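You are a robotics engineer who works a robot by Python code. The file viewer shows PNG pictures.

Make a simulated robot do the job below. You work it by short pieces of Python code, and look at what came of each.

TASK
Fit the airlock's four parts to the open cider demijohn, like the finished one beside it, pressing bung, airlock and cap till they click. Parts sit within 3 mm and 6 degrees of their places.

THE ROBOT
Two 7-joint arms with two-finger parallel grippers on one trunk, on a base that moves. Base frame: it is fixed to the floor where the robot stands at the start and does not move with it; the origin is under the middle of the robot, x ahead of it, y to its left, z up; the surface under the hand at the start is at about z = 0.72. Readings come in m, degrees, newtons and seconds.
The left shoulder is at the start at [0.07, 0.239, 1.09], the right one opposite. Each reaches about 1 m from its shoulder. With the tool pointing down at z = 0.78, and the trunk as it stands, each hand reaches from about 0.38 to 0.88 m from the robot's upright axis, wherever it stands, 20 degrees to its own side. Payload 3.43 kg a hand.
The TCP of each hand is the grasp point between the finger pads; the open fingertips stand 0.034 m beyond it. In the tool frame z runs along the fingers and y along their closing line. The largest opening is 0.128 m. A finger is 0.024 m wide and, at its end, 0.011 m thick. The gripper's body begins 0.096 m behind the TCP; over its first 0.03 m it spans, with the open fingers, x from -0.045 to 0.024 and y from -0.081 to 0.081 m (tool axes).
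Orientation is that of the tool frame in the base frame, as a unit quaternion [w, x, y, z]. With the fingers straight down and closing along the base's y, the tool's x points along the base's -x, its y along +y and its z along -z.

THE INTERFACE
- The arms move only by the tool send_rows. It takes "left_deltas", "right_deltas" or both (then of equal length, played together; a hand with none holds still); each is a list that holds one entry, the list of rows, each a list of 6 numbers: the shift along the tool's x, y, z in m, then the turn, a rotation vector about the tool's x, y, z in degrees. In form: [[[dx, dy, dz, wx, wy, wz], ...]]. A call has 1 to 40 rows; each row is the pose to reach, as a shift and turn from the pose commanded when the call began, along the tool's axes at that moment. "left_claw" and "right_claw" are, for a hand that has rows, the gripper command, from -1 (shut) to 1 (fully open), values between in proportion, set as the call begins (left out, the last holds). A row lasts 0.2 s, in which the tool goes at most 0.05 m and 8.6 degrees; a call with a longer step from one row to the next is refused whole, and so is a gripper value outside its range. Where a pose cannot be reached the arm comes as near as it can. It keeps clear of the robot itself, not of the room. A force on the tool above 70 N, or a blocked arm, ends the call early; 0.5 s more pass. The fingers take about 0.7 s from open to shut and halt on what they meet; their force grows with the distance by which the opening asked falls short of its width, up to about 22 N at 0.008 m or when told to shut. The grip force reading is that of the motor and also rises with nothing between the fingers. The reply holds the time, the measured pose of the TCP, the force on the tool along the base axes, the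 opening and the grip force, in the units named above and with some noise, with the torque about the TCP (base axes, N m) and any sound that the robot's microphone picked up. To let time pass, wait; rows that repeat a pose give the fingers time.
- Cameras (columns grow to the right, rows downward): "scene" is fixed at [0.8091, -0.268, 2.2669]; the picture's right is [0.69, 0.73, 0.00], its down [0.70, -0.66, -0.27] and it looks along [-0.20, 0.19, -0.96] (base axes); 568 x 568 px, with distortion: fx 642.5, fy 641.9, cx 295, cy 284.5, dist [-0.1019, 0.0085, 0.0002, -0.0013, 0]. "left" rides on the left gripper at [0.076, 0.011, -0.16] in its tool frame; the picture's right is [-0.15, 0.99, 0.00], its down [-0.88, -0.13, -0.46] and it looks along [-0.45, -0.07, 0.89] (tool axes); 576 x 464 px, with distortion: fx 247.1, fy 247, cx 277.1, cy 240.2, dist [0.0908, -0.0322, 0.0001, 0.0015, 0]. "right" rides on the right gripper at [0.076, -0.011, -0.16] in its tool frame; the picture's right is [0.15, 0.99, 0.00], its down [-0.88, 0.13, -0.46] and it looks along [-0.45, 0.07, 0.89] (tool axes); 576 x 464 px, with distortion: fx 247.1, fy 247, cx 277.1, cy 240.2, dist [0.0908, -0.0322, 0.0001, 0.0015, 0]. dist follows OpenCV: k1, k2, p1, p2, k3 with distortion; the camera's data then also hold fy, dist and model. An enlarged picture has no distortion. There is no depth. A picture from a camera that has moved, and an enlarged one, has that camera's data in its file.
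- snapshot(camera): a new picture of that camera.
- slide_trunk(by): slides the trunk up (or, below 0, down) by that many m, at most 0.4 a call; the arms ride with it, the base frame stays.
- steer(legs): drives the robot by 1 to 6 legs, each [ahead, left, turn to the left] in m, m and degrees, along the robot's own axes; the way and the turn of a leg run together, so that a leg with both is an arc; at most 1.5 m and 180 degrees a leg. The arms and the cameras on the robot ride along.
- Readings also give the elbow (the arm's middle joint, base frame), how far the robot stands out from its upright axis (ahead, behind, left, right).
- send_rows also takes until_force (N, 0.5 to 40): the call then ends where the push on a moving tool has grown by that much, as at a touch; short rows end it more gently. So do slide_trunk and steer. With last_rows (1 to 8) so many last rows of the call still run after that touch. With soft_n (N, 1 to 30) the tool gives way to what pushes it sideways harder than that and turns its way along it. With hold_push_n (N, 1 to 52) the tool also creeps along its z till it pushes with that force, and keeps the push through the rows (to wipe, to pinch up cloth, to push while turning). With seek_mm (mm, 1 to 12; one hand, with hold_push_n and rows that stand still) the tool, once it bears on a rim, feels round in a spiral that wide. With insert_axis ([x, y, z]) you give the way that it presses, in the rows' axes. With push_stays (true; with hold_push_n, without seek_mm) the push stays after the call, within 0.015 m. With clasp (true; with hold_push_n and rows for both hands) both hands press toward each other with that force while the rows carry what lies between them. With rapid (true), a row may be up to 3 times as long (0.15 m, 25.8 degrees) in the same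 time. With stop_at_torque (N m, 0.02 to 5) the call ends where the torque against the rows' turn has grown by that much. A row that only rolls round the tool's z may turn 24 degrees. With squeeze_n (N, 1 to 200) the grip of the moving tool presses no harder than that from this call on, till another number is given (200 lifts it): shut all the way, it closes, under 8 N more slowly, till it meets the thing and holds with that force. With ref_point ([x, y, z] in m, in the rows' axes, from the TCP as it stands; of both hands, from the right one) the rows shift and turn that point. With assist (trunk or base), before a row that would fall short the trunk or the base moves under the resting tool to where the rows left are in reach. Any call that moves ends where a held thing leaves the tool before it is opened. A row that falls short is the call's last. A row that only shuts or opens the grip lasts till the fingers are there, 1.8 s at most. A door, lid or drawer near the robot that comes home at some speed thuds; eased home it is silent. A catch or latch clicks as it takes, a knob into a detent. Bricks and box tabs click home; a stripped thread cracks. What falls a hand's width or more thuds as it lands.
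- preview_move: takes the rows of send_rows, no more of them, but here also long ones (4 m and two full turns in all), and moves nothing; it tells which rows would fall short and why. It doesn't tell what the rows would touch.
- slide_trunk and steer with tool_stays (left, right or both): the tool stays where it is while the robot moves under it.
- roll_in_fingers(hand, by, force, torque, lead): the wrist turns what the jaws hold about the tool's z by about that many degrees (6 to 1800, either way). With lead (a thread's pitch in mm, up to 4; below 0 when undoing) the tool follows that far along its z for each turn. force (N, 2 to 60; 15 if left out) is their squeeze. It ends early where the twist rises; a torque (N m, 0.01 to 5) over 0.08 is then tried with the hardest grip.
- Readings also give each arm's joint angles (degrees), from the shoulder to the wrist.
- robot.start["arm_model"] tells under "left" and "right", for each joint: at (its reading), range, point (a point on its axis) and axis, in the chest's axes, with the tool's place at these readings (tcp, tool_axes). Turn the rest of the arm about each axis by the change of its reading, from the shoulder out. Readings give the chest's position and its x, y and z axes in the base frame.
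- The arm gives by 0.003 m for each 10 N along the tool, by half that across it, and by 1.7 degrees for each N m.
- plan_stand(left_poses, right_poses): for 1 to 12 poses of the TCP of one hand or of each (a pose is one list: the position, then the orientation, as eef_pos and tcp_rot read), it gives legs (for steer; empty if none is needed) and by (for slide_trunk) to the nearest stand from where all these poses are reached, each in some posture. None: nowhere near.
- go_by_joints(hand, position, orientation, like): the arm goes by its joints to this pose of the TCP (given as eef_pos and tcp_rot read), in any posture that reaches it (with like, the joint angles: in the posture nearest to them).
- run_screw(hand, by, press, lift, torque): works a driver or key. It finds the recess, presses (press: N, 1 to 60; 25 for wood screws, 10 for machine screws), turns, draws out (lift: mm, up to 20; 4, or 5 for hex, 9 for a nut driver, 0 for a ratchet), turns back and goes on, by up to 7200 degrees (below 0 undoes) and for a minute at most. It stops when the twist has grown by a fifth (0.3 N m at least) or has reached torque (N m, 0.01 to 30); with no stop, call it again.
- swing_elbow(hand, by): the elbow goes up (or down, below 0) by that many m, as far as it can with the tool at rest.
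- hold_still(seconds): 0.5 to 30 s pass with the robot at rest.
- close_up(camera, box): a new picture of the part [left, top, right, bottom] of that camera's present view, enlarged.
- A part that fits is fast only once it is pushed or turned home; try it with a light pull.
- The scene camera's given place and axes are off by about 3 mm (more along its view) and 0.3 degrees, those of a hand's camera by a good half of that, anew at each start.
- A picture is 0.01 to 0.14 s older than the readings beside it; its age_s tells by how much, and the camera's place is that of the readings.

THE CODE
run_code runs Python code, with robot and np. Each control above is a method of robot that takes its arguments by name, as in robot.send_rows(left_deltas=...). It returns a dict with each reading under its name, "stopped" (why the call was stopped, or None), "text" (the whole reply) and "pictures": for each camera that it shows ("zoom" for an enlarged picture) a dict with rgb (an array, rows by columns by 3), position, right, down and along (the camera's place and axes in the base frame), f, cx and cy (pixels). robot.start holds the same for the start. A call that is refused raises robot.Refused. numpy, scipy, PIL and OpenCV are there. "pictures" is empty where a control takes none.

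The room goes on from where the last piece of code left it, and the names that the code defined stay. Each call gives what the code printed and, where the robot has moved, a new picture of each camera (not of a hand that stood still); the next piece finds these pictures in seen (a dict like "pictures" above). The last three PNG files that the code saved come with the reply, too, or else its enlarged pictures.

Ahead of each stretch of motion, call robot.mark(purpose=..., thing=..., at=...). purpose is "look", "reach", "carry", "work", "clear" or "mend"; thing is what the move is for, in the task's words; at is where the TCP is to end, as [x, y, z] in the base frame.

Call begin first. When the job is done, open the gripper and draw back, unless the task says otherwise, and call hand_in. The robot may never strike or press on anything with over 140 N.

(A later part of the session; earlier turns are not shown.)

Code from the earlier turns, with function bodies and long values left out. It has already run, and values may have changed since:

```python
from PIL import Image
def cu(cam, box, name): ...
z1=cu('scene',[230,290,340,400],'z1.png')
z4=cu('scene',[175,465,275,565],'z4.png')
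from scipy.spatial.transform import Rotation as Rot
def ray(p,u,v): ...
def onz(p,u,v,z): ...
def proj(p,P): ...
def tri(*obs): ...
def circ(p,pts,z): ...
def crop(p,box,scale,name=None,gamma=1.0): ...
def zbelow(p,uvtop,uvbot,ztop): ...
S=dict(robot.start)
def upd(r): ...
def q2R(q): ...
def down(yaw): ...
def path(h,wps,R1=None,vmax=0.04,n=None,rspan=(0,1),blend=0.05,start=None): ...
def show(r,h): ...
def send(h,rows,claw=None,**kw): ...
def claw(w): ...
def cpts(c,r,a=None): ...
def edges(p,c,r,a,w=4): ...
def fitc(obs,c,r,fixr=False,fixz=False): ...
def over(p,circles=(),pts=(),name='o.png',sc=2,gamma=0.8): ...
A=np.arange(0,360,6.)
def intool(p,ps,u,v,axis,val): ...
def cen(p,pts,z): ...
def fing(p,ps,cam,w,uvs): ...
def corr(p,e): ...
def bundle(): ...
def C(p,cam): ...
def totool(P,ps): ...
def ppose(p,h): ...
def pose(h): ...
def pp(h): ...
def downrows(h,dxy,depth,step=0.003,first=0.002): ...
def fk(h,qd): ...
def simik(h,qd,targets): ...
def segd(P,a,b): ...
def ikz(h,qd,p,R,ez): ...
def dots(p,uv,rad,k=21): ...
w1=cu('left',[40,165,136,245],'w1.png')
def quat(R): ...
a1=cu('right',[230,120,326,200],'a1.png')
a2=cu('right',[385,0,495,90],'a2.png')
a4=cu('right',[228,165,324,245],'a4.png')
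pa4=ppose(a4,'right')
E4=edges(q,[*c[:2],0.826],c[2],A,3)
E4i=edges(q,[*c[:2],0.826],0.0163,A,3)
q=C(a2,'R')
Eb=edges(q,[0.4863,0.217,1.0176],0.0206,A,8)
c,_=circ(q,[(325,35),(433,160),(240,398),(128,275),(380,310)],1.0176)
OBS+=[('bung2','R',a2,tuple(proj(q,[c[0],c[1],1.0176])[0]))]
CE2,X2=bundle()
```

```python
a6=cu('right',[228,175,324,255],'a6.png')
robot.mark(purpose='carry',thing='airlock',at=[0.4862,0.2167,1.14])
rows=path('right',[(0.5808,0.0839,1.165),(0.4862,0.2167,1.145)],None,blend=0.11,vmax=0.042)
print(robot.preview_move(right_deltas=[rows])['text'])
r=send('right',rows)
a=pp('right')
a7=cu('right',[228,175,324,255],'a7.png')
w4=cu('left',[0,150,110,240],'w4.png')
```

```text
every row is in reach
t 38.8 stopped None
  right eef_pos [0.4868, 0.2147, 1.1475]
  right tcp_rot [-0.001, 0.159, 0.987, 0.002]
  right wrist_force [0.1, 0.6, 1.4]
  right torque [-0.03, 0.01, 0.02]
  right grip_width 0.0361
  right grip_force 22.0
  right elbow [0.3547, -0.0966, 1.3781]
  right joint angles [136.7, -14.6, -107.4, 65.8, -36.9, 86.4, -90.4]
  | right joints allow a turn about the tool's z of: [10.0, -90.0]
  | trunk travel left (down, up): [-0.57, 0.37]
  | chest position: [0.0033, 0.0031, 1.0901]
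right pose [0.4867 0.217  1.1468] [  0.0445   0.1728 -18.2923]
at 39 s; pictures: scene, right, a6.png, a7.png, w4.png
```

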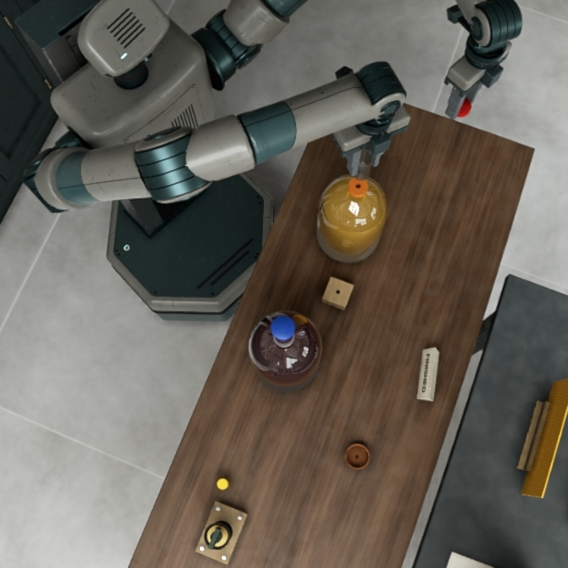

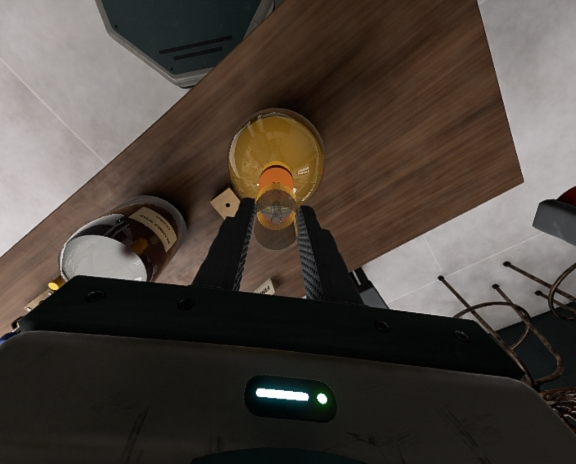

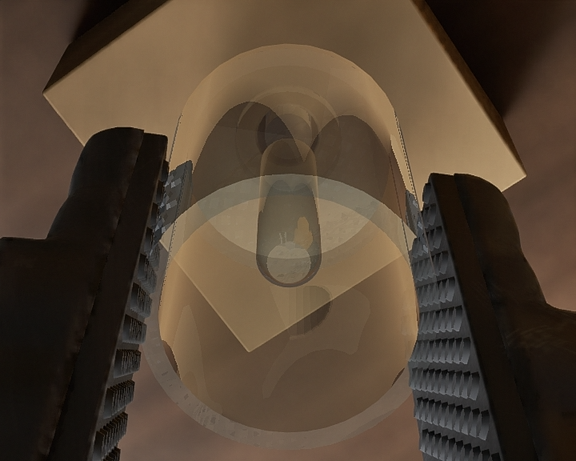

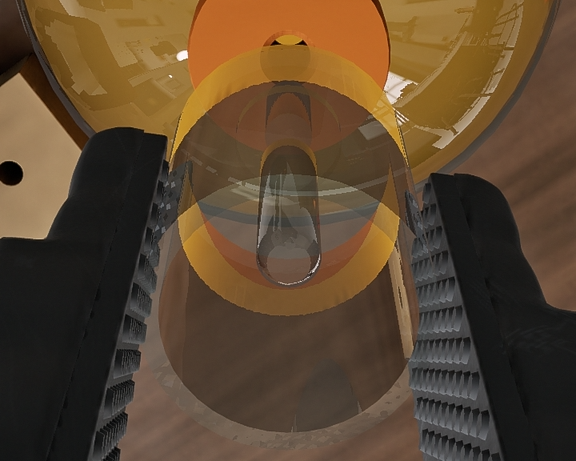

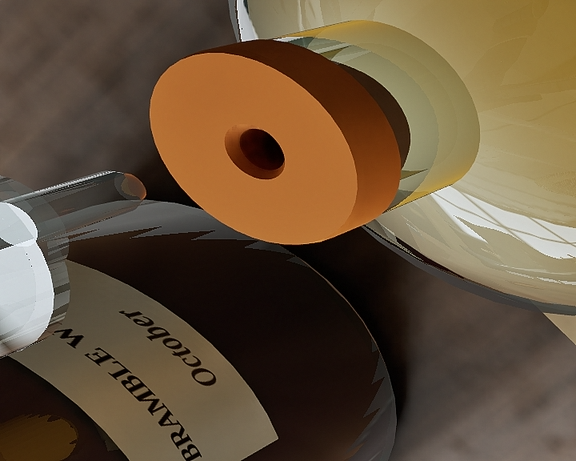

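```python
CE=CE2
a8=cu('right',[228,150,324,230],'a8.png')
s8=cu('scene',[330,140,395,205],'s8.png')
pa=ppose(a6,'right'); q=C(a6,'R')
c,_=circ(q,[(290,174),(288,448),(144,350),(160,240),(415,232)],0.826); E=edges(q,[*c[:2],0.826],0.019,np.r_[np.arange(110,220,5.),np.arange(-70,30,5.)],3)
f=fitc([(q,E)],[*c[:2],0.826],0.019,fixz=True); at=totool(f[0],pa); print('rim',f,at)
E=edges(q,[*f[0][:2],0.7645],0.019,np.arange(100,226,5.),5); f=fitc([(q,E)],[*f[0][:2],0.7645],0.019,fixz=True); ab=totool(f[0],pa); print('bottom',f,ab)
pa=ppose(a8,'right'); print('now rim',pa[0]+pa[1].apply(at),'bottom',pa[0]+pa[1].apply(ab))
BT=np.array([0.4863,0.2166,1.018])
q=C(a8,'R'); E=edges(q,BT,0.0206,np.arange(70,255,5.),6); print('bung R',fitc([(q,E)],BT,0.0205,fixz=True))
over(q,[(BT,0.0205),(BT,0.006)],E,name='o1.png')
q=C(w4,'L'); E=edges(q,BT,0.0205,A,5); print('bung L',fitc([(q,E)],BT,0.0205,fixz=True))
for z in (1.040,1.043,1.046,1.05): print(z,onz(q,130,186,z))
crop(w4,(0,130,200,270),5,'c1.png',0.6); crop(s8,(160,200,400,480),3,'c2.png',0.7)
```

```text
rim (array([0.5799, 0.0846, 0.826 ]), 0.01882, 0.018) [ 0.0011  0.0004 -0.0005]
bottom (array([0.5796, 0.0844, 0.7645]), 0.01868, 0.027) [0.001  0.0002 0.061 ]
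now rim [0.4857 0.2177 1.1473] bottom [0.4856 0.2176 1.0858]
bung R (array([0.4872, 0.2171, 1.018 ]), 0.02068, 0.074)
bung L (array([0.4861, 0.2166, 1.018 ]), 0.02064, 0.02)
1.04 [0.4863 0.2083 1.04  ]
1.043 [0.4859 0.2114 1.043 ]
1.046 [0.4856 0.2145 1.046 ]
1.05 [0.4851 0.2186 1.05  ]
at 39 s; pictures: o1.png, c1.png, c2.png
```

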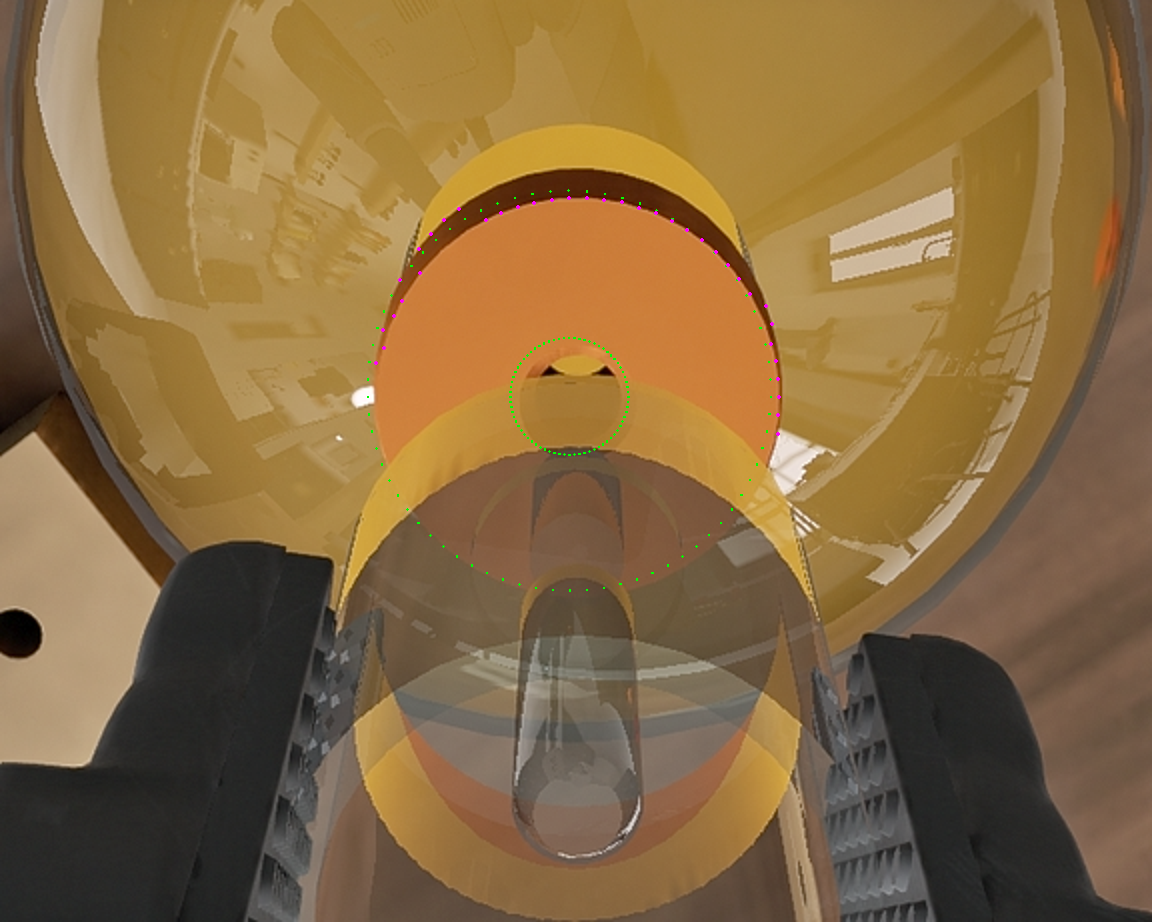

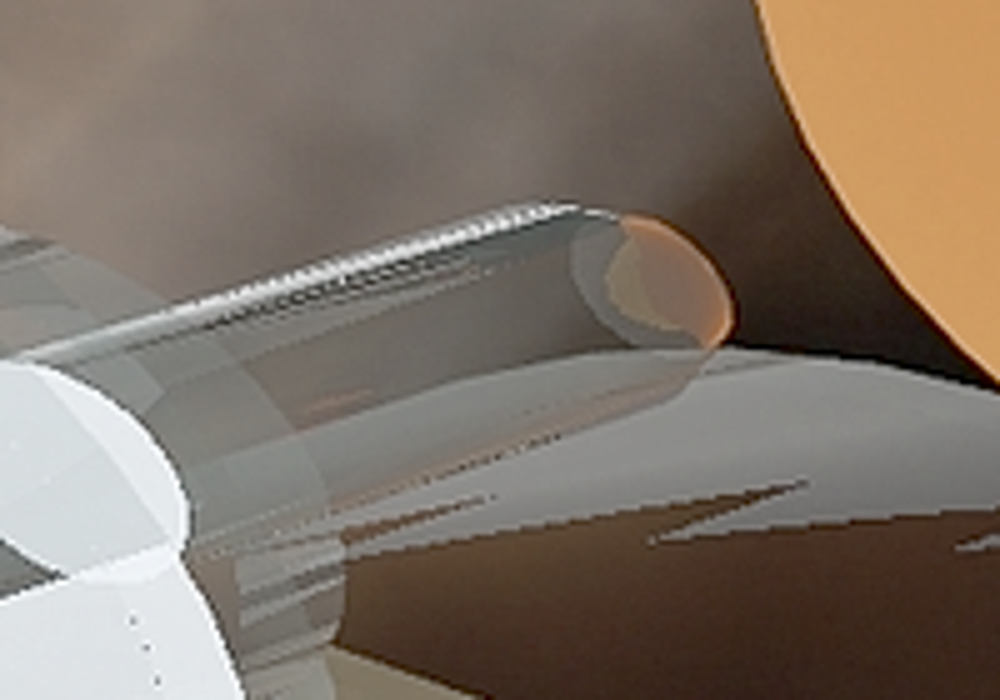

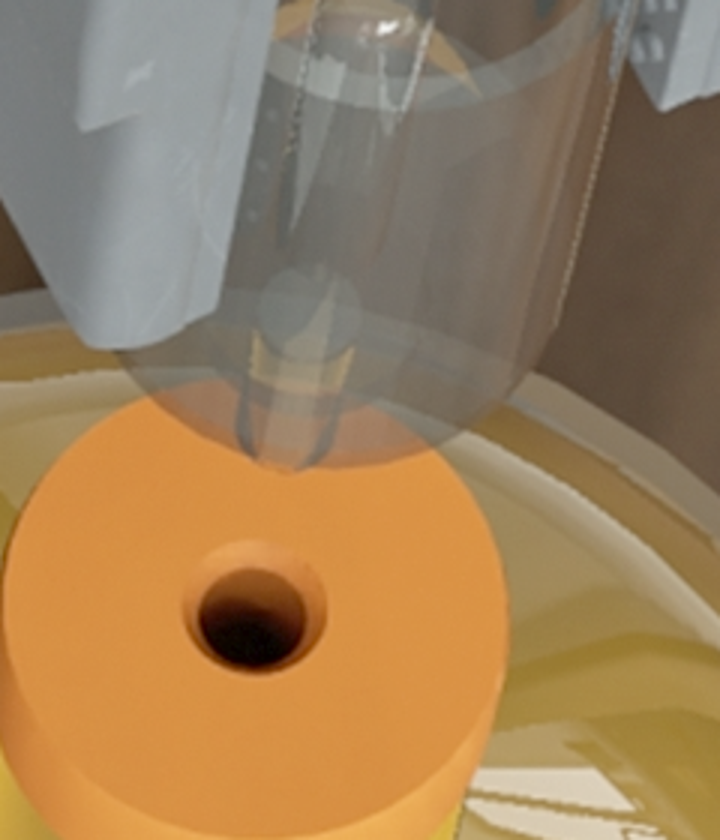

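```python
a=pose('right')
r=send('right',path('right',[a[0]+[0.0011,-0.0007,-0.026]],None,n=4))
pa=pp('right'); tip=pa[0]+pa[1].apply([0.001,0.0001,0.098]); print('tip',tip)
w5=cu('left',[0,145,96,225],'w5.png'); s9=cu('scene',[330,150,395,215],'s9.png')
over(C(w5,'L'),[(tip,0.003),([0.4861,0.2166,1.018],0.006)],name='o1.png')
```

```text
t 40.0 stopped None
  right eef_pos [0.4862, 0.2139, 1.12]
  right tcp_rot [-0.001, 0.159, 0.987, 0.002]
  right wrist_force [-0.4, 0.0, -1.3]
  right torque [0.02, 0.02, -0.01]
  right grip_width 0.0361
  right grip_force 22.0
  right elbow [0.3582, -0.1064, 1.3756]
  right joint angles [136.1, -14.2, -109.2, 69.9, -36.9, 82.2, -89.5]
  | right joints allow a turn about the tool's z of: [20.0, -100.0]
  | trunk travel left (down, up): [-0.57, 0.37]
  | chest position: [0.0034, 0.003, 1.0898]
right pose [0.4872 0.2133 1.1184] [  0.0359   0.1426 -18.3225]
tip [0.4861 0.2138 1.0204]
at 40 s; pictures: scene, right, w5.png, s9.png, o1.png
```

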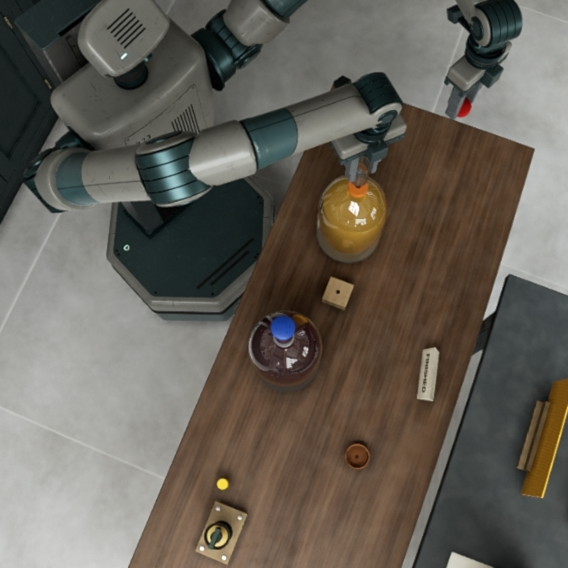

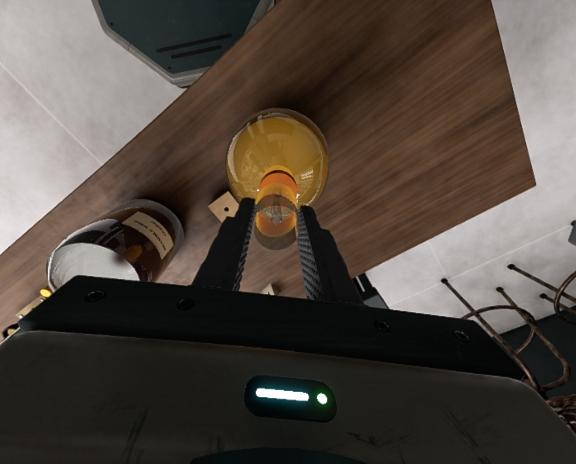

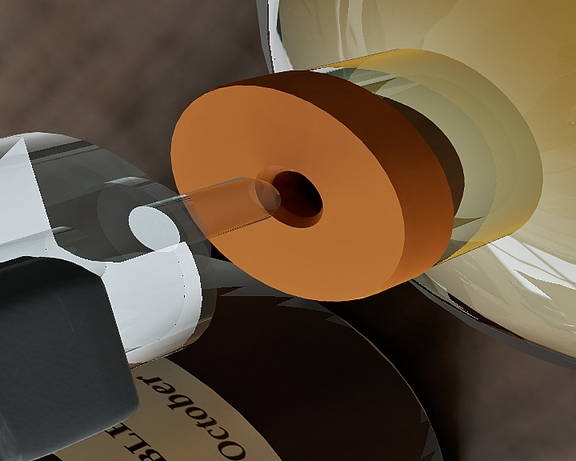

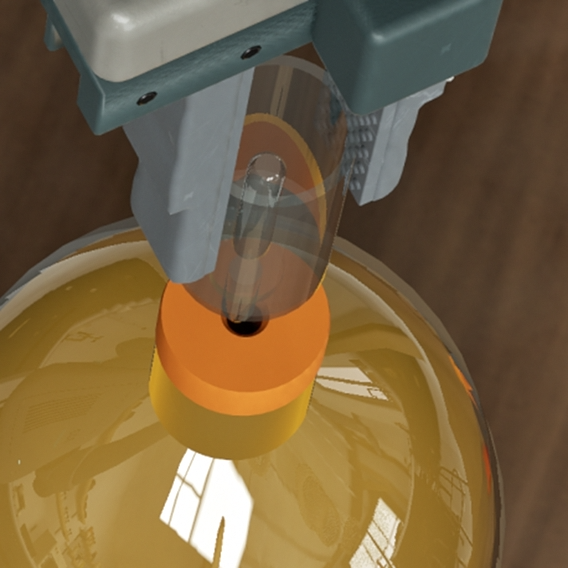

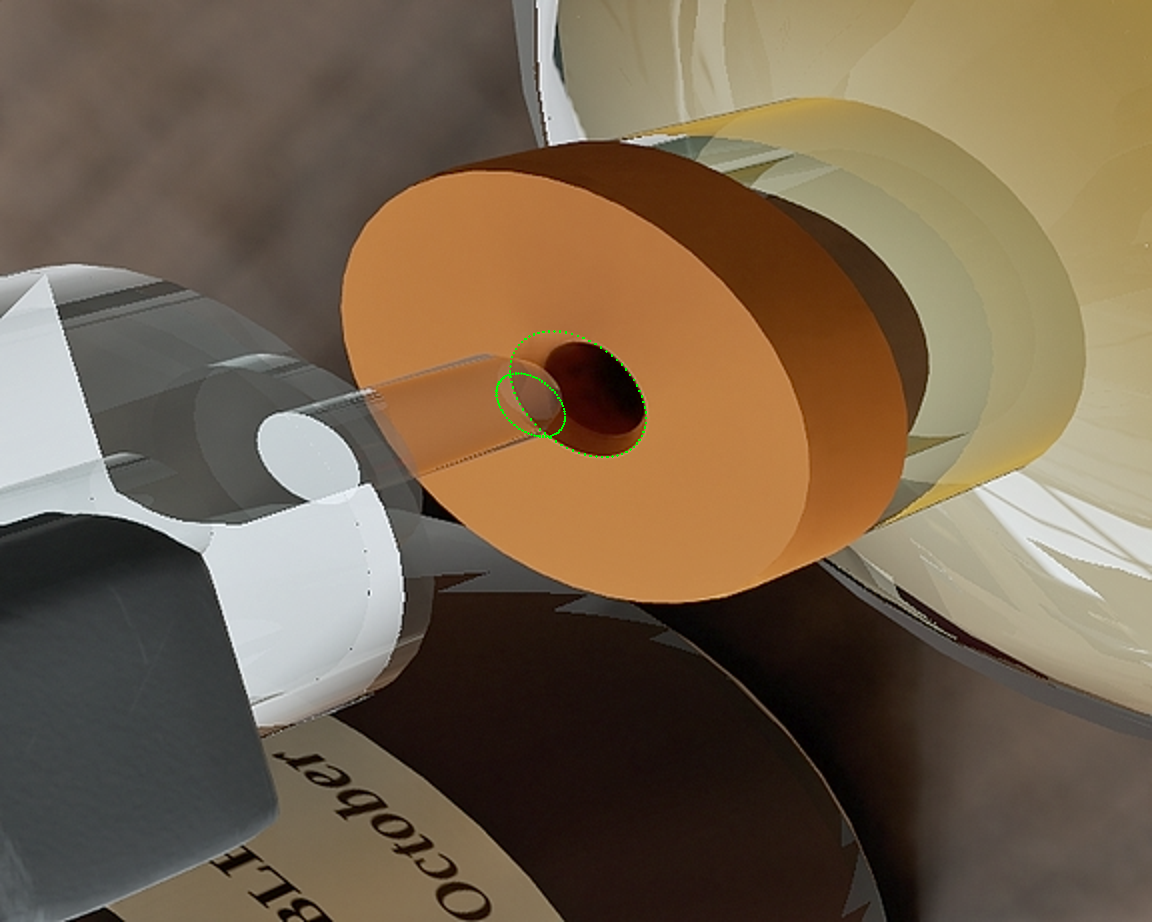

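```python
a9=cu('right',[228,150,324,230],'a9.png')
pa=ppose(a9,'right'); q=C(a9,'R'); 
E=edges(q,BT,0.0206,np.arange(90,236,5.),7); print('bung R',fitc([(q,E)],BT,0.02065,fixz=True,fixr=True),'tip',pa[0]+pa[1].apply([0.001,0.0001,0.098]))
over(q,[(BT,0.0205),(pa[0]+pa[1].apply(ab),0.0187)],E,name='o1.png')
q=C(s9,'S'); E=edges(q,BT,0.0206,np.arange(-130,50,5.),5); print('bung S',fitc([(q,E)],BT,0.02065,fixz=True))
over(q,[(BT,0.006),(tip,0.003),(pa[0]+pa[1].apply(ab),0.0187),(pa[0]+pa[1].apply(at),0.0188)],name='o2.png',sc=4,gamma=0.7)
Image.open('o2.png').crop((560,160,1460,1460)).save('o2.png')
pa=ppose(a8,'right');q=C(s8,'S')
over(q,[(BT,0.006),(pa[0]+pa[1].apply([0.001,0.0001,0.098]),0.003),(pa[0]+pa[1].apply(ab),0.0187),(pa[0]+pa[1].apply(at),0.0188)],name='o3.png',sc=4,gamma=0.7)
Image.open('o3.png').crop((560,400,1460,1760)).save('o3.png')
```

```text
bung R (array([0.4854, 0.2159, 1.018 ]), 0.02065, 0.148) tip [0.4861 0.2138 1.0204]
bung S (array([0.4863, 0.217 , 1.018 ]), 0.02072, 0.065)
at 40 s; pictures: o1.png, o2.png, o3.png
```

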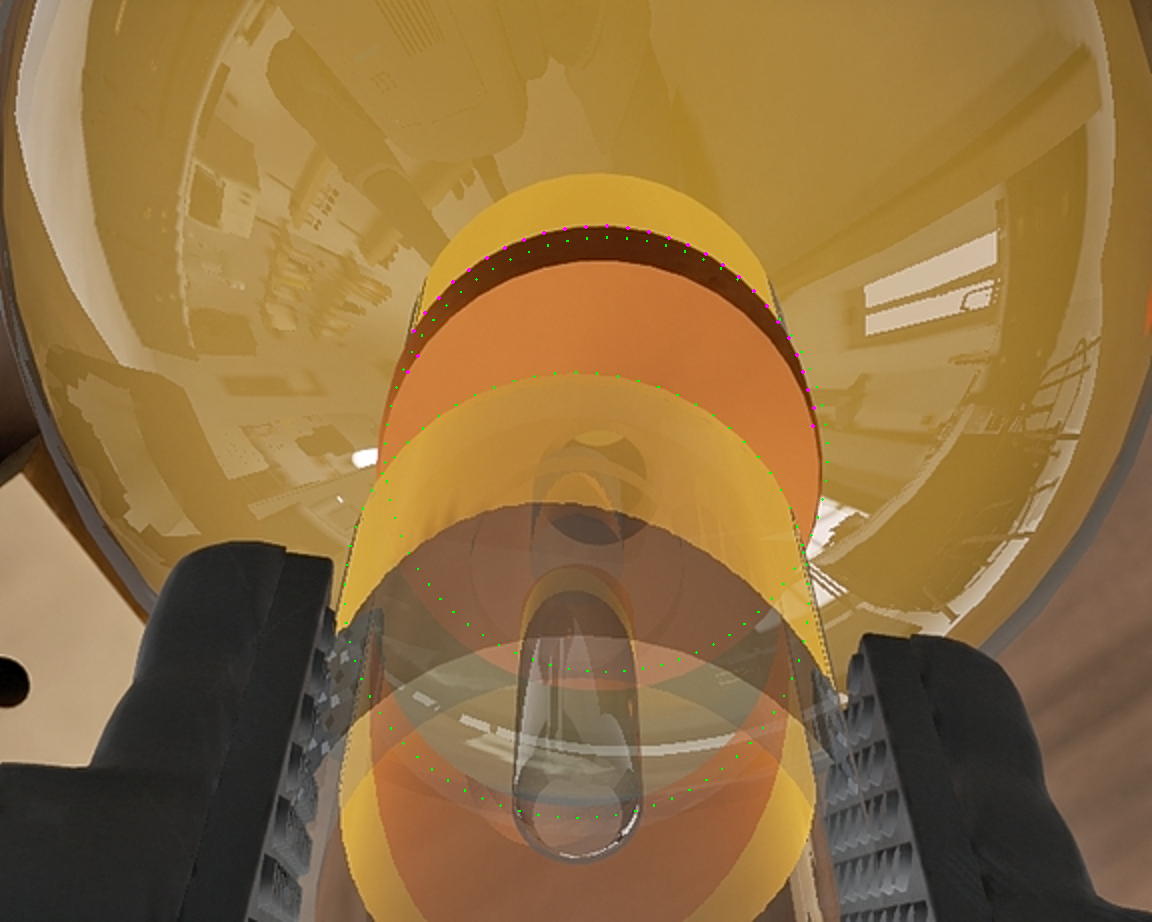

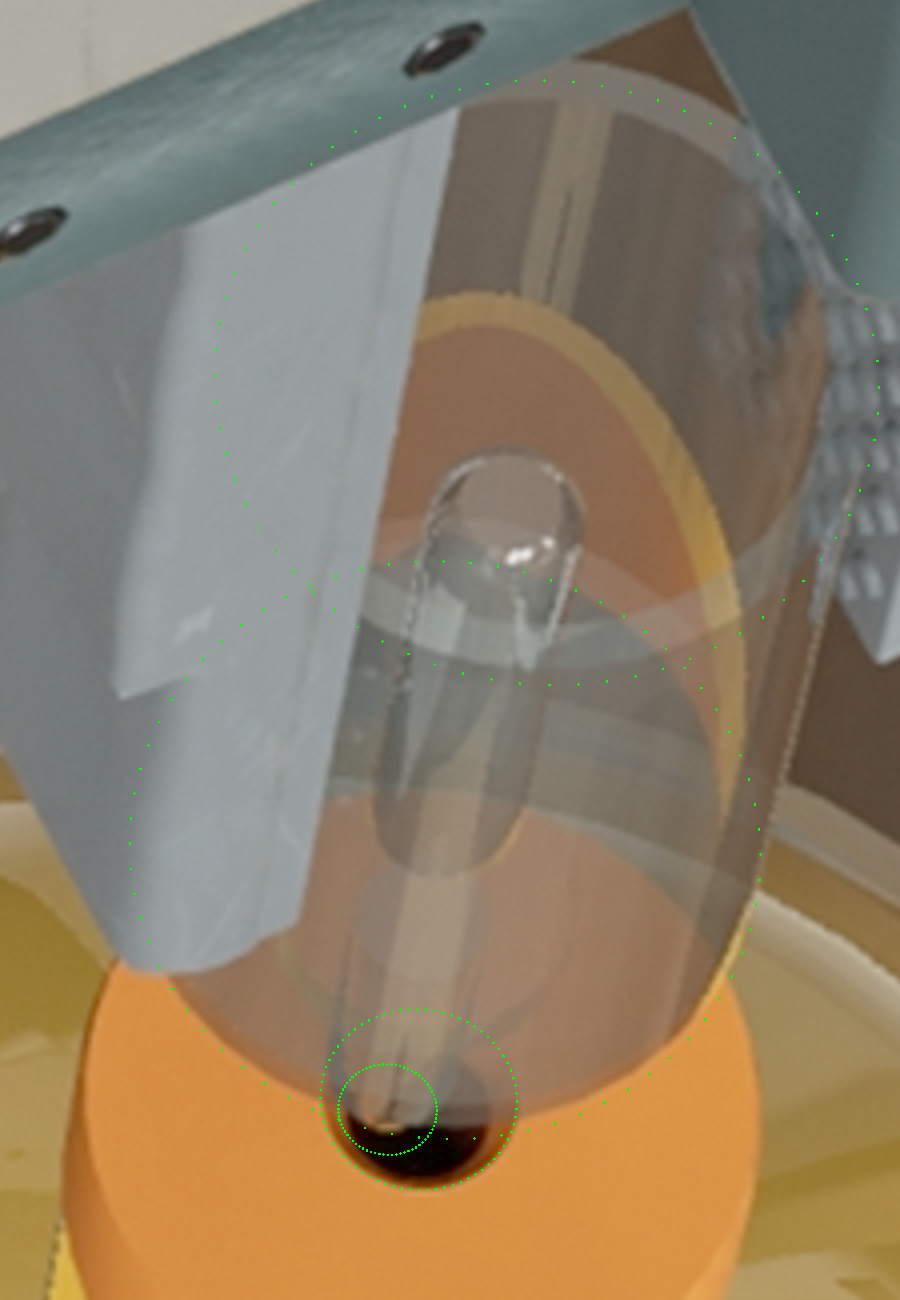

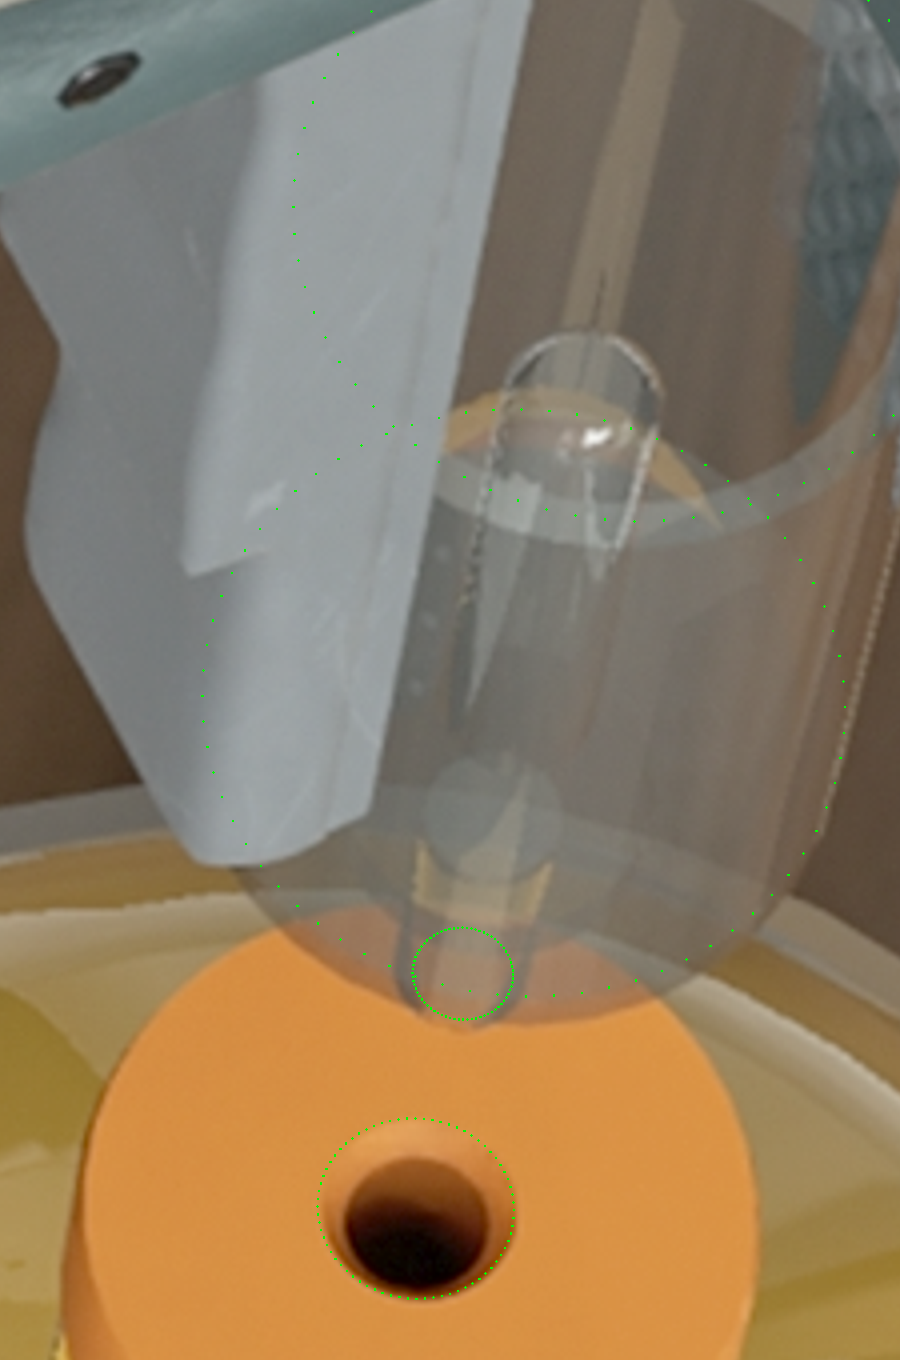

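```python
pa=ppose(a9,'right'); q=C(a9,'R'); 
c,_=circ(q,[(300,130),(192,235),(410,235),(225,160),(378,160)],1.018)
E=edges(q,[*c[:2],1.018],0.0206,np.arange(90,236,5.),4); f=fitc([(q,E)],BT,0.02065,fixz=True); tp=pa[0]+pa[1].apply([0.001,0.0001,0.098]); print('bung R',f,'offset',f[0]-tp)
T=tri((C(w5,'L'),264.5,197.5),(C(s9,'S'),(560+392)/4-.5,(160+1084)/4-.5)); H=tri((C(w5,'L'),288.7,196.5),(C(s9,'S'),(560+420)/4-.5,(160+1097)/4-.5)); print(T,H,H[0]-T[0])
```

```text
bung R (array([0.4883, 0.2157, 1.018 ]), 0.02055, 0.035) offset [ 0.0022  0.0018 -0.0024]
(array([0.4852, 0.2149, 1.0212]), [0.1, 0.1]) (array([0.4861, 0.2168, 1.0181]), [0.1, 0.1]) [ 0.0009  0.0018 -0.0031]
at 40 s; pictures: none, as the robot has not moved
```

```python
robot.mark(purpose='work',thing='airlock',at=[0.4875,0.216,1.094])
r=send('right',downrows('right',(0.0013,0.0018),0.033,first=0.0007),until_force=12)
w6=cu('left',[0,145,96,225],'w6.png'); a10=cu('right',[228,175,324,255],'a10.png')
```

```text
t 43.3 stopped stopped in row 12 (right hand): the force on the tool changed by as much as was asked; the commanded pose now lies on the row's line, as far along as the tool got
  right eef_pos [0.4879, 0.2169, 1.0945]
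  right tcp_rot [-0.002, 0.159, 0.987, 0.0]
  right wrist_force [-1.5, -1.1, -0.6]
  right torque [-0.03, 0.0, -0.01]
  right grip_width 0.0361
  right grip_force 21.9
  right elbow [0.3704, -0.1037, 1.3658]
  right joint angles [134.3, -14.4, -109.8, 72.0, -38.6, 79.6, -88.2]
  | right joints allow a turn about the tool's z of: [20.0, -100.0]
  | trunk travel left (down, up): [-0.57, 0.37]
  | chest position: [0.0035, 0.0022, 1.0895]
  | heard: snap
  | stopped in row 12 (right hand): the force on the tool changed by as much as was asked; the commanded pose now lies on the row's line, as far along as the tool got
at 43 s; pictures: scene, right, w6.png, a10.png
```

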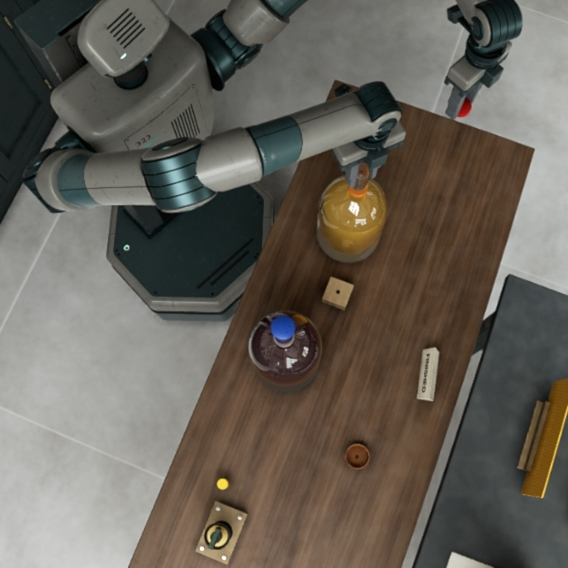

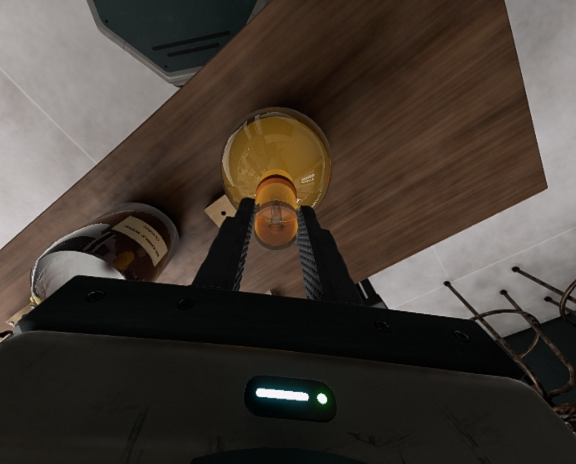

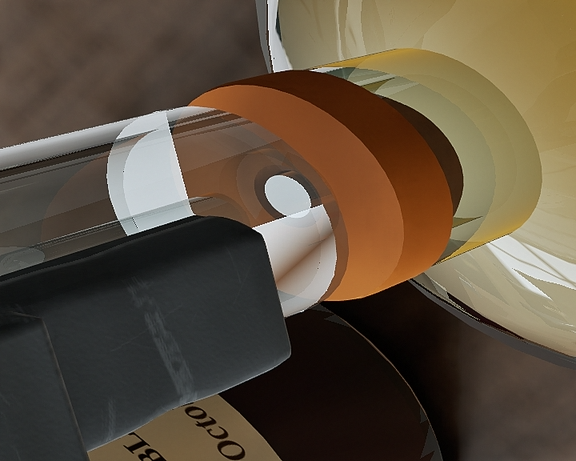

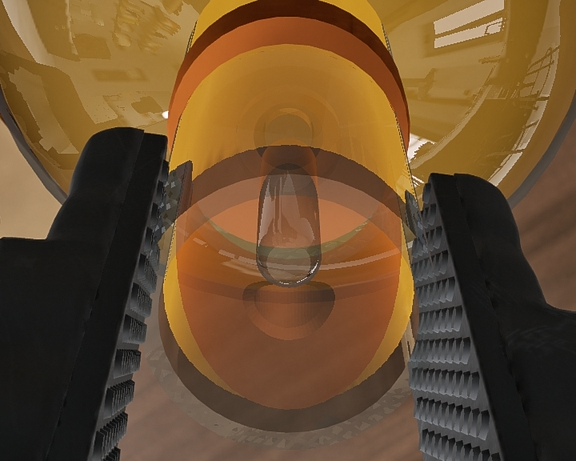

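```python
r=send('right',[[0,0,-z,0,0,0] for z in (0.0007,0.0014,0.0021,0.0028,0.0035)],until_force=4)
w7=cu('left',[0,145,96,225],'w7.png')
wp=[(0.487,0.217,1.185),(0.69,-0.36,1.185),(0.721,-0.422,0.95),(0.721,-0.422,0.815)]
rows=path('right',wp,down(-25),blend=[0.06,0.16,0.06],vmax=0.047); print(len(rows),robot.preview_move(right_deltas=[rows])['text'])
qd=S['right_joint angles']; p0,R0=pose('right')
for rw in rows[2::4]+[rows[-1]]:
    p=p0+R0.apply(rw[:3]); qd=simik('right',qd,[(p,R0*Rot.from_rotvec(rw[3:],degrees=True))]); P=fk('right',qd)[2]
    print(p,qd.round(0),P[3],round(segd(np.array([.611,-.118,1.10]),P[3],P[5]),3))
```

```text
t 45.0 stopped stopped in row 5 (right hand): the force on the tool changed by as much as was asked; the commanded pose now lies on the row's line, as far along as the tool got
  right eef_pos [0.4878, 0.2168, 1.0945]
  right tcp_rot [-0.001, 0.16, 0.987, 0.001]
  right wrist_force [-2.6, -1.9, 0.0]
  right torque [-0.12, 0.08, -0.01]
  right grip_width 0.0361
  right grip_force 21.9
  right elbow [0.3688, -0.1043, 1.3671]
  right joint angles [134.2, -14.3, -109.7, 72.2, -38.8, 79.5, -88.0]
  | right joints allow a turn about the tool's z of: [20.0, -100.0]
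  | trunk travel left (down, up): [-0.57, 0.37]
  | chest position: [0.0036, 0.0024, 1.0898]
  | stopped in row 5 (right hand): the force on the tool changed by as much as was asked; the commanded pose now lies on the row's line, as far along as the tool got
33 every row is in reach
[0.4866 0.2163 1.1163] [ 135.  -15. -109.   69.  -38.   83.  -89.] [ 0.3654 -0.099   1.3692] 0.355
[0.5033 0.1707 1.1844] [ 138.  -10. -108.   65.  -37.   90.  -93.] [ 0.3571 -0.1329  1.3918] 0.374
[0.552  0.0322 1.185 ] [ 137.    6. -112.   76.  -41.   90.  -99.] [ 0.37   -0.2517  1.3974] 0.34
[ 0.6107 -0.1347  1.185 ] [ 136.   21. -117.   77.  -48.   94. -112.] [ 0.3665 -0.3636  1.3748] 0.32
[ 0.6721 -0.3071  1.1676] [ 132.   31. -121.   65.  -55.   99. -131.] [ 0.3666 -0.433   1.3325] 0.36
[ 0.7095 -0.399   1.0373] [ 122.   38. -125.   64.  -62.   89. -138.] [ 0.3813 -0.4791  1.2626] 0.343
[ 0.7209 -0.4218  0.9043] [ 112.   40. -127.   66.  -65.   77. -138.] [ 0.3963 -0.4951  1.2003] 0.324
[ 0.721  -0.422   0.8258] [ 105.   40. -128.   67.  -67.   70. -137.] [ 0.4066 -0.4951  1.1627] 0.322
[ 0.721 -0.422  0.815] [ 104.   40. -128.   66.  -67.   69. -137.] [ 0.4082 -0.4946  1.1572] 0.323
at 45 s; pictures: scene, w7.png
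```

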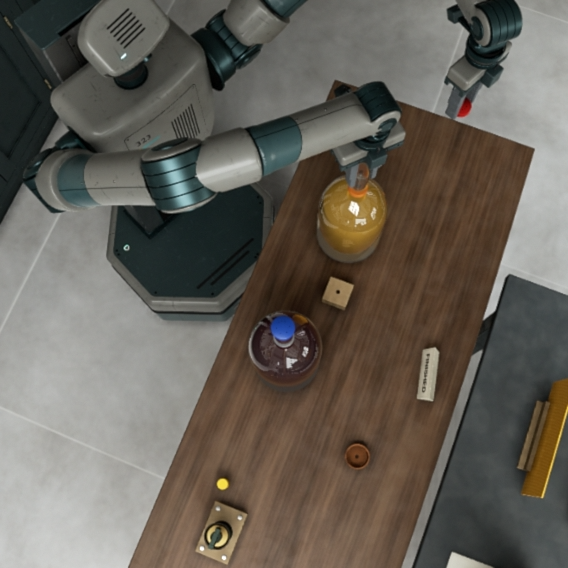

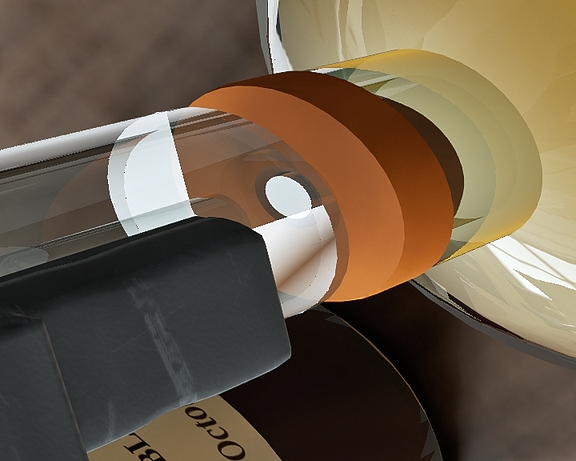

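```python
def pose(h):
    a=ppose(robot.snapshot(camera=h)['pictures'][h],h); p=np.array(S[h+'_eef_pos']); R=q2R(S[h+'_tcp_rot'])
    return (a[0]+p)/2, Rot.concatenate([a[1],R]).mean()
robot.mark(purpose='clear',thing='airlock',at=[0.487,0.217,1.15])
r=send('right',[[0]*6],claw(0.06))
robot.mark(purpose='reach',thing='float',at=[0.721,-0.422,0.78])
r=send('right',path('right',wp,down(-25),blend=[0.05,0.16,0.06],vmax=0.047))
a=pp('right')
y1=cu('right',[228,165,324,245],'y1.png')
s10=cu('scene',[330,145,395,210],'s10.png')
```

```text
t 45.5 stopped None
  right eef_pos [0.4884, 0.2174, 1.0937]
  right tcp_rot [-0.002, 0.16, 0.987, 0.0]
  right wrist_force [0.4, 0.2, -0.1]
  right torque [0.0, 0.01, 0.0]
  right grip_width 0.06
  right grip_force 0.1
  right elbow [0.3691, -0.0999, 1.3672]
  right joint angles [134.2, -14.4, -109.7, 71.9, -38.7, 79.7, -88.1]
  | right joints allow a turn about the tool's z of: [20.0, -100.0]
  | trunk travel left (down, up): [-0.57, 0.37]
  | chest position: [0.004, 0.0027, 1.0897]
t 53.0 stopped None
  right eef_pos [0.7222, -0.4221, 0.8139]
  right tcp_rot [0.002, 0.215, 0.977, 0.003]
  right wrist_force [0.0, 0.8, 0.2]
  right torque [0.0, 0.02, 0.0]
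  right grip_width 0.06
  right grip_force 0.0
  right elbow [0.4018, -0.5053, 1.1497]
  right joint angles [102.8, 41.9, -122.9, 67.7, -71.1, 71.1, -135.2]
  | right joints allow a turn about the tool's z of: [310.0, -30.0]
  | trunk travel left (down, up): [-0.57, 0.37]
  | chest position: [0.0052, 0.0005, 1.0904]
right pose [ 0.7218 -0.4215  0.8138] [  0.3189  -0.2498 -24.8252]
at 53 s; pictures: scene, right, y1.png, s10.png
```

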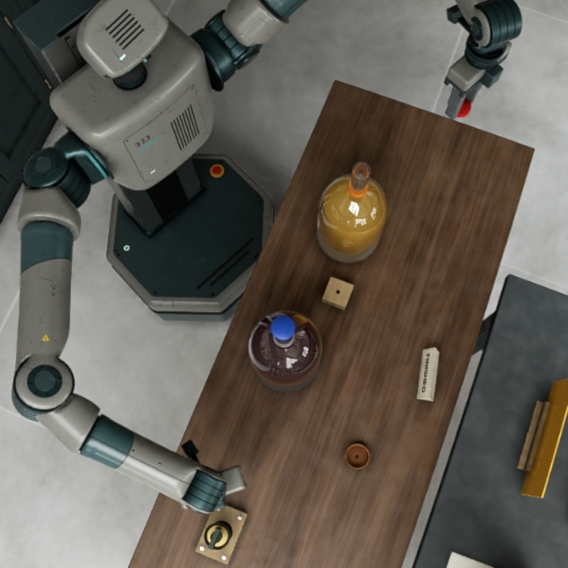

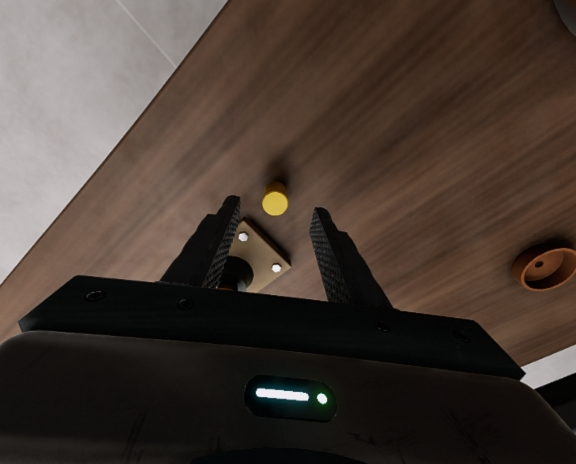

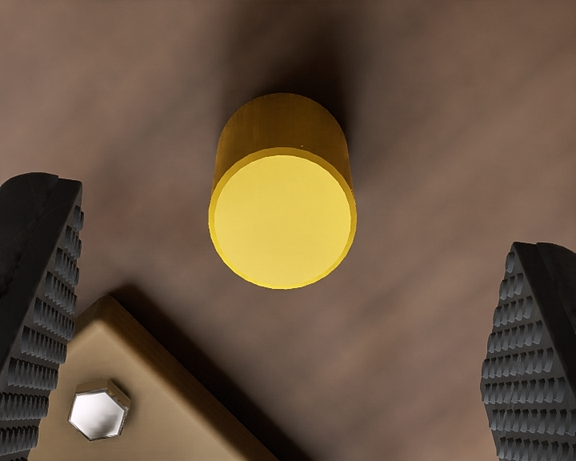

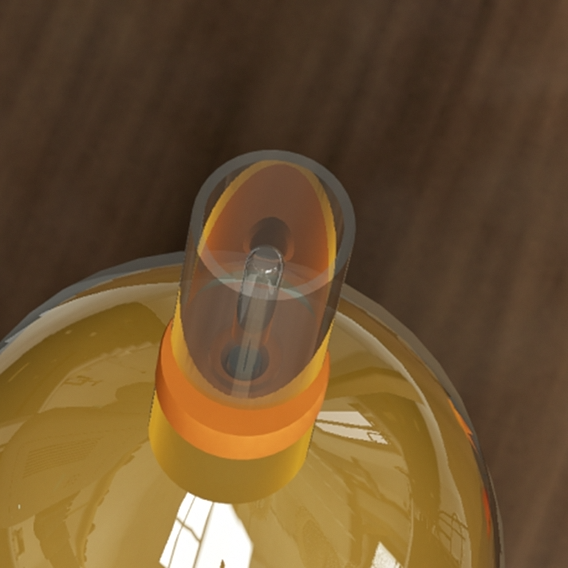

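```python
q=C(y1,'R'); c,_=circ(q,[(282,155),(350,220),(282,288),(214,220)],0.754); Ey=edges(q,[*c[:2],0.754],c[2],A,2)
qs=C(z4,'S'); cs,_=circ(qs,[(274,77),(301,105),(274,133),(247,105)],0.754); Es=edges(qs,[*cs[:2],0.754],0.011,A,1.5)
for z in (0.752,0.754,0.756): print(fitc([(q,Ey)],[*c[:2],z],c[2],fixz=True),onz(qs,274,105,z))
print(zbelow(q,(282,147),(284,93),0.753), circ(q,[(282,147),(357,218),(208,218),(230,168),(335,168)],0.753))
print(ppose(y1,'right')[0])
q=C(s10,'S'); c,_=circ(q,[(273,150),(355,225),(273,300),(191,225)],1.094); Er=edges(q,[*c[:2],1.094],0.0188,A,3)
for z in (1.092,1.094,1.096): print(fitc([(q,Er)],[*c[:2],z],0.0188,fixz=True))
q=C(z1,'S')
for z in (1.094,1.097,1.10): print('blue',z,circ(q,[(273,132),(335,194),(273,253),(211,194)],z)[0])
```

```text
(array([ 0.7223, -0.4214,  0.752 ]), 0.01138, 0.102) [ 0.7212 -0.4223  0.752 ]
(array([ 0.7216, -0.4212,  0.754 ]), 0.01127, 0.102) [ 0.7213 -0.4221  0.754 ]
(array([ 0.721, -0.421,  0.756]), 0.01117, 0.101) [ 0.7214 -0.4219  0.756 ]
(np.float64(0.7193), np.float64(0.35)) (array([ 0.7214, -0.4211,  0.0121]), np.float64(2.5597567164923132e-05))
[ 0.7215 -0.4209  0.8136]
(array([0.4864, 0.2167, 1.092 ]), 0.01903, 0.018)
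(array([0.487 , 0.2159, 1.094 ]), 0.019, 0.018)
(array([0.4875, 0.215 , 1.096 ]), 0.01897, 0.018)
blue 1.094 [ 0.6104 -0.1173  0.0223]
blue 1.097 [ 0.6109 -0.1177  0.0223]
blue 1.1 [ 0.6114 -0.118   0.0222]
at 53 s; pictures: none, as the robot has not moved
```

```python
a=pose('right')
r=send('right',path('right',[a[0]+[0.0,-0.0005,-0.0358]],None,n=4))
r=send('right',[[0]*6],-1,squeeze_n=10)
a=pp('right')
y2=cu('right',[228,175,324,255],'y2.png')
```

```text
t 54.4 stopped None
  right eef_pos [0.7226, -0.421, 0.7799]
  right tcp_rot [0.003, 0.215, 0.977, 0.003]
  right wrist_force [0.1, -0.7, -0.8]
  right torque [0.0, 0.01, 0.0]
  right grip_width 0.06
  right grip_force 0.2
  right elbow [0.4067, -0.5022, 1.13]
  right joint angles [99.4, 41.3, -122.6, 66.6, -72.0, 68.5, -135.3]
  | right joints allow a turn about the tool's z of: [310.0, -30.0]
  | trunk travel left (down, up): [-0.57, 0.37]
  | chest position: [0.0052, 0.0006, 1.0904]
t 56.8 stopped None
  right eef_pos [0.7226, -0.4206, 0.7798]
  right tcp_rot [0.003, 0.215, 0.977, 0.0]
  right wrist_force [-0.6, 0.2, 0.2]
  right torque [0.01, -0.02, 0.0]
  right grip_width 0.0236
  right grip_force 8.3
  right elbow [0.4097, -0.5025, 1.1277]
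  right joint angles [99.5, 41.2, -122.7, 66.7, -72.3, 68.6, -135.0]
  | right joints allow a turn about the tool's z of: [310.0, -30.0]
  | trunk travel left (down, up): [-0.57, 0.37]
  | chest position: [0.0051, 0.0005, 1.0904]
right pose [ 0.7229 -0.4209  0.7795] [  0.0031  -0.3462 -24.8259]
at 57 s; pictures: scene, right, y2.png
```

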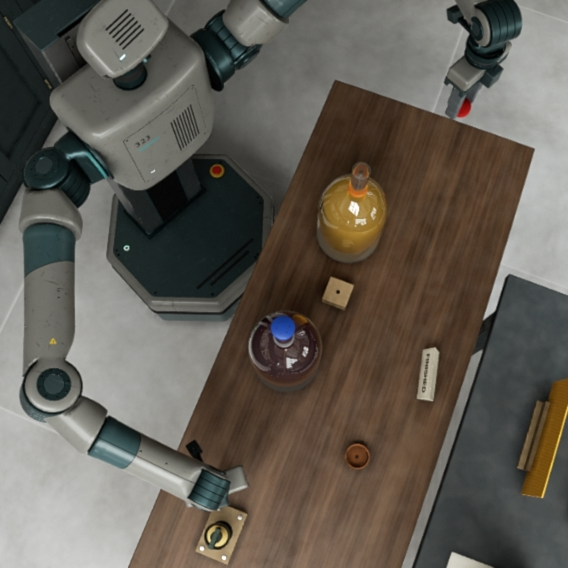

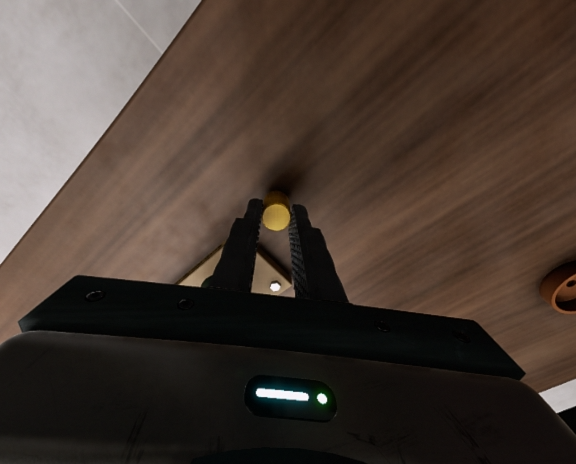

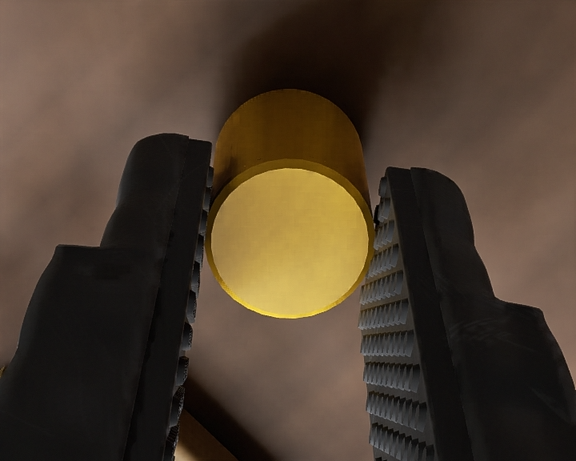

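```python
q=C(y2,'R'); c,_=circ(q,[(290,168),(369,242),(290,318),(211,242)],0.754); ft=totool([c[0],c[1],0.754],ppose(y2,'right')); print(c,ft)
robot.mark(purpose='carry',thing='float',at=[0.487,0.2165,1.128])
a=pose('right'); R1=down(-20); tg=np.array([0.4863,0.2168,0])-R1.apply(ft); tg[2]=1.168; print(tg)
rows=path('right',[a[0]+[0,0,0.13],(0.63,-0.33,1.205),(tg[0],tg[1],1.205),tg],R1,blend=[0.06,0.14,0.10],vmax=0.047)
t=robot.preview_move(right_deltas=[rows])['text']; print(len(rows),t)
if t=='every row is in reach':
    r=send('right',rows); a=pp('right')
    y3=cu('right',[228,165,324,245],'y3.png'); s11=cu('scene',[330,135,395,200],'s11.png')
```

```text
[ 0.7232 -0.4205  0.0112] [0.0004 0.0006 0.0253]
[0.4864 0.2161 1.168 ]
32 every row is in reach
t 64.2 stopped None
  right eef_pos [0.4875, 0.2161, 1.1707]
  right tcp_rot [-0.003, 0.174, 0.985, 0.002]
  right wrist_force [0.4, 0.1, -0.5]
  right torque [0.01, -0.02, 0.01]
  right grip_width 0.0236
  right grip_force 8.3
  right elbow [0.3563, -0.0983, 1.3794]
  right joint angles [136.3, -14.7, -104.6, 62.2, -38.3, 90.5, -88.7]
  | right joints allow a turn about the tool's z of: [20.0, -90.0]
  | trunk travel left (down, up): [-0.57, 0.37]
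  | chest position: [0.0027, 0.0024, 1.0896]
right pose [0.4875 0.2154 1.1707] [  0.2318   0.3074 -20.0622]
at 64 s; pictures: scene, right, y3.png, s11.png
```

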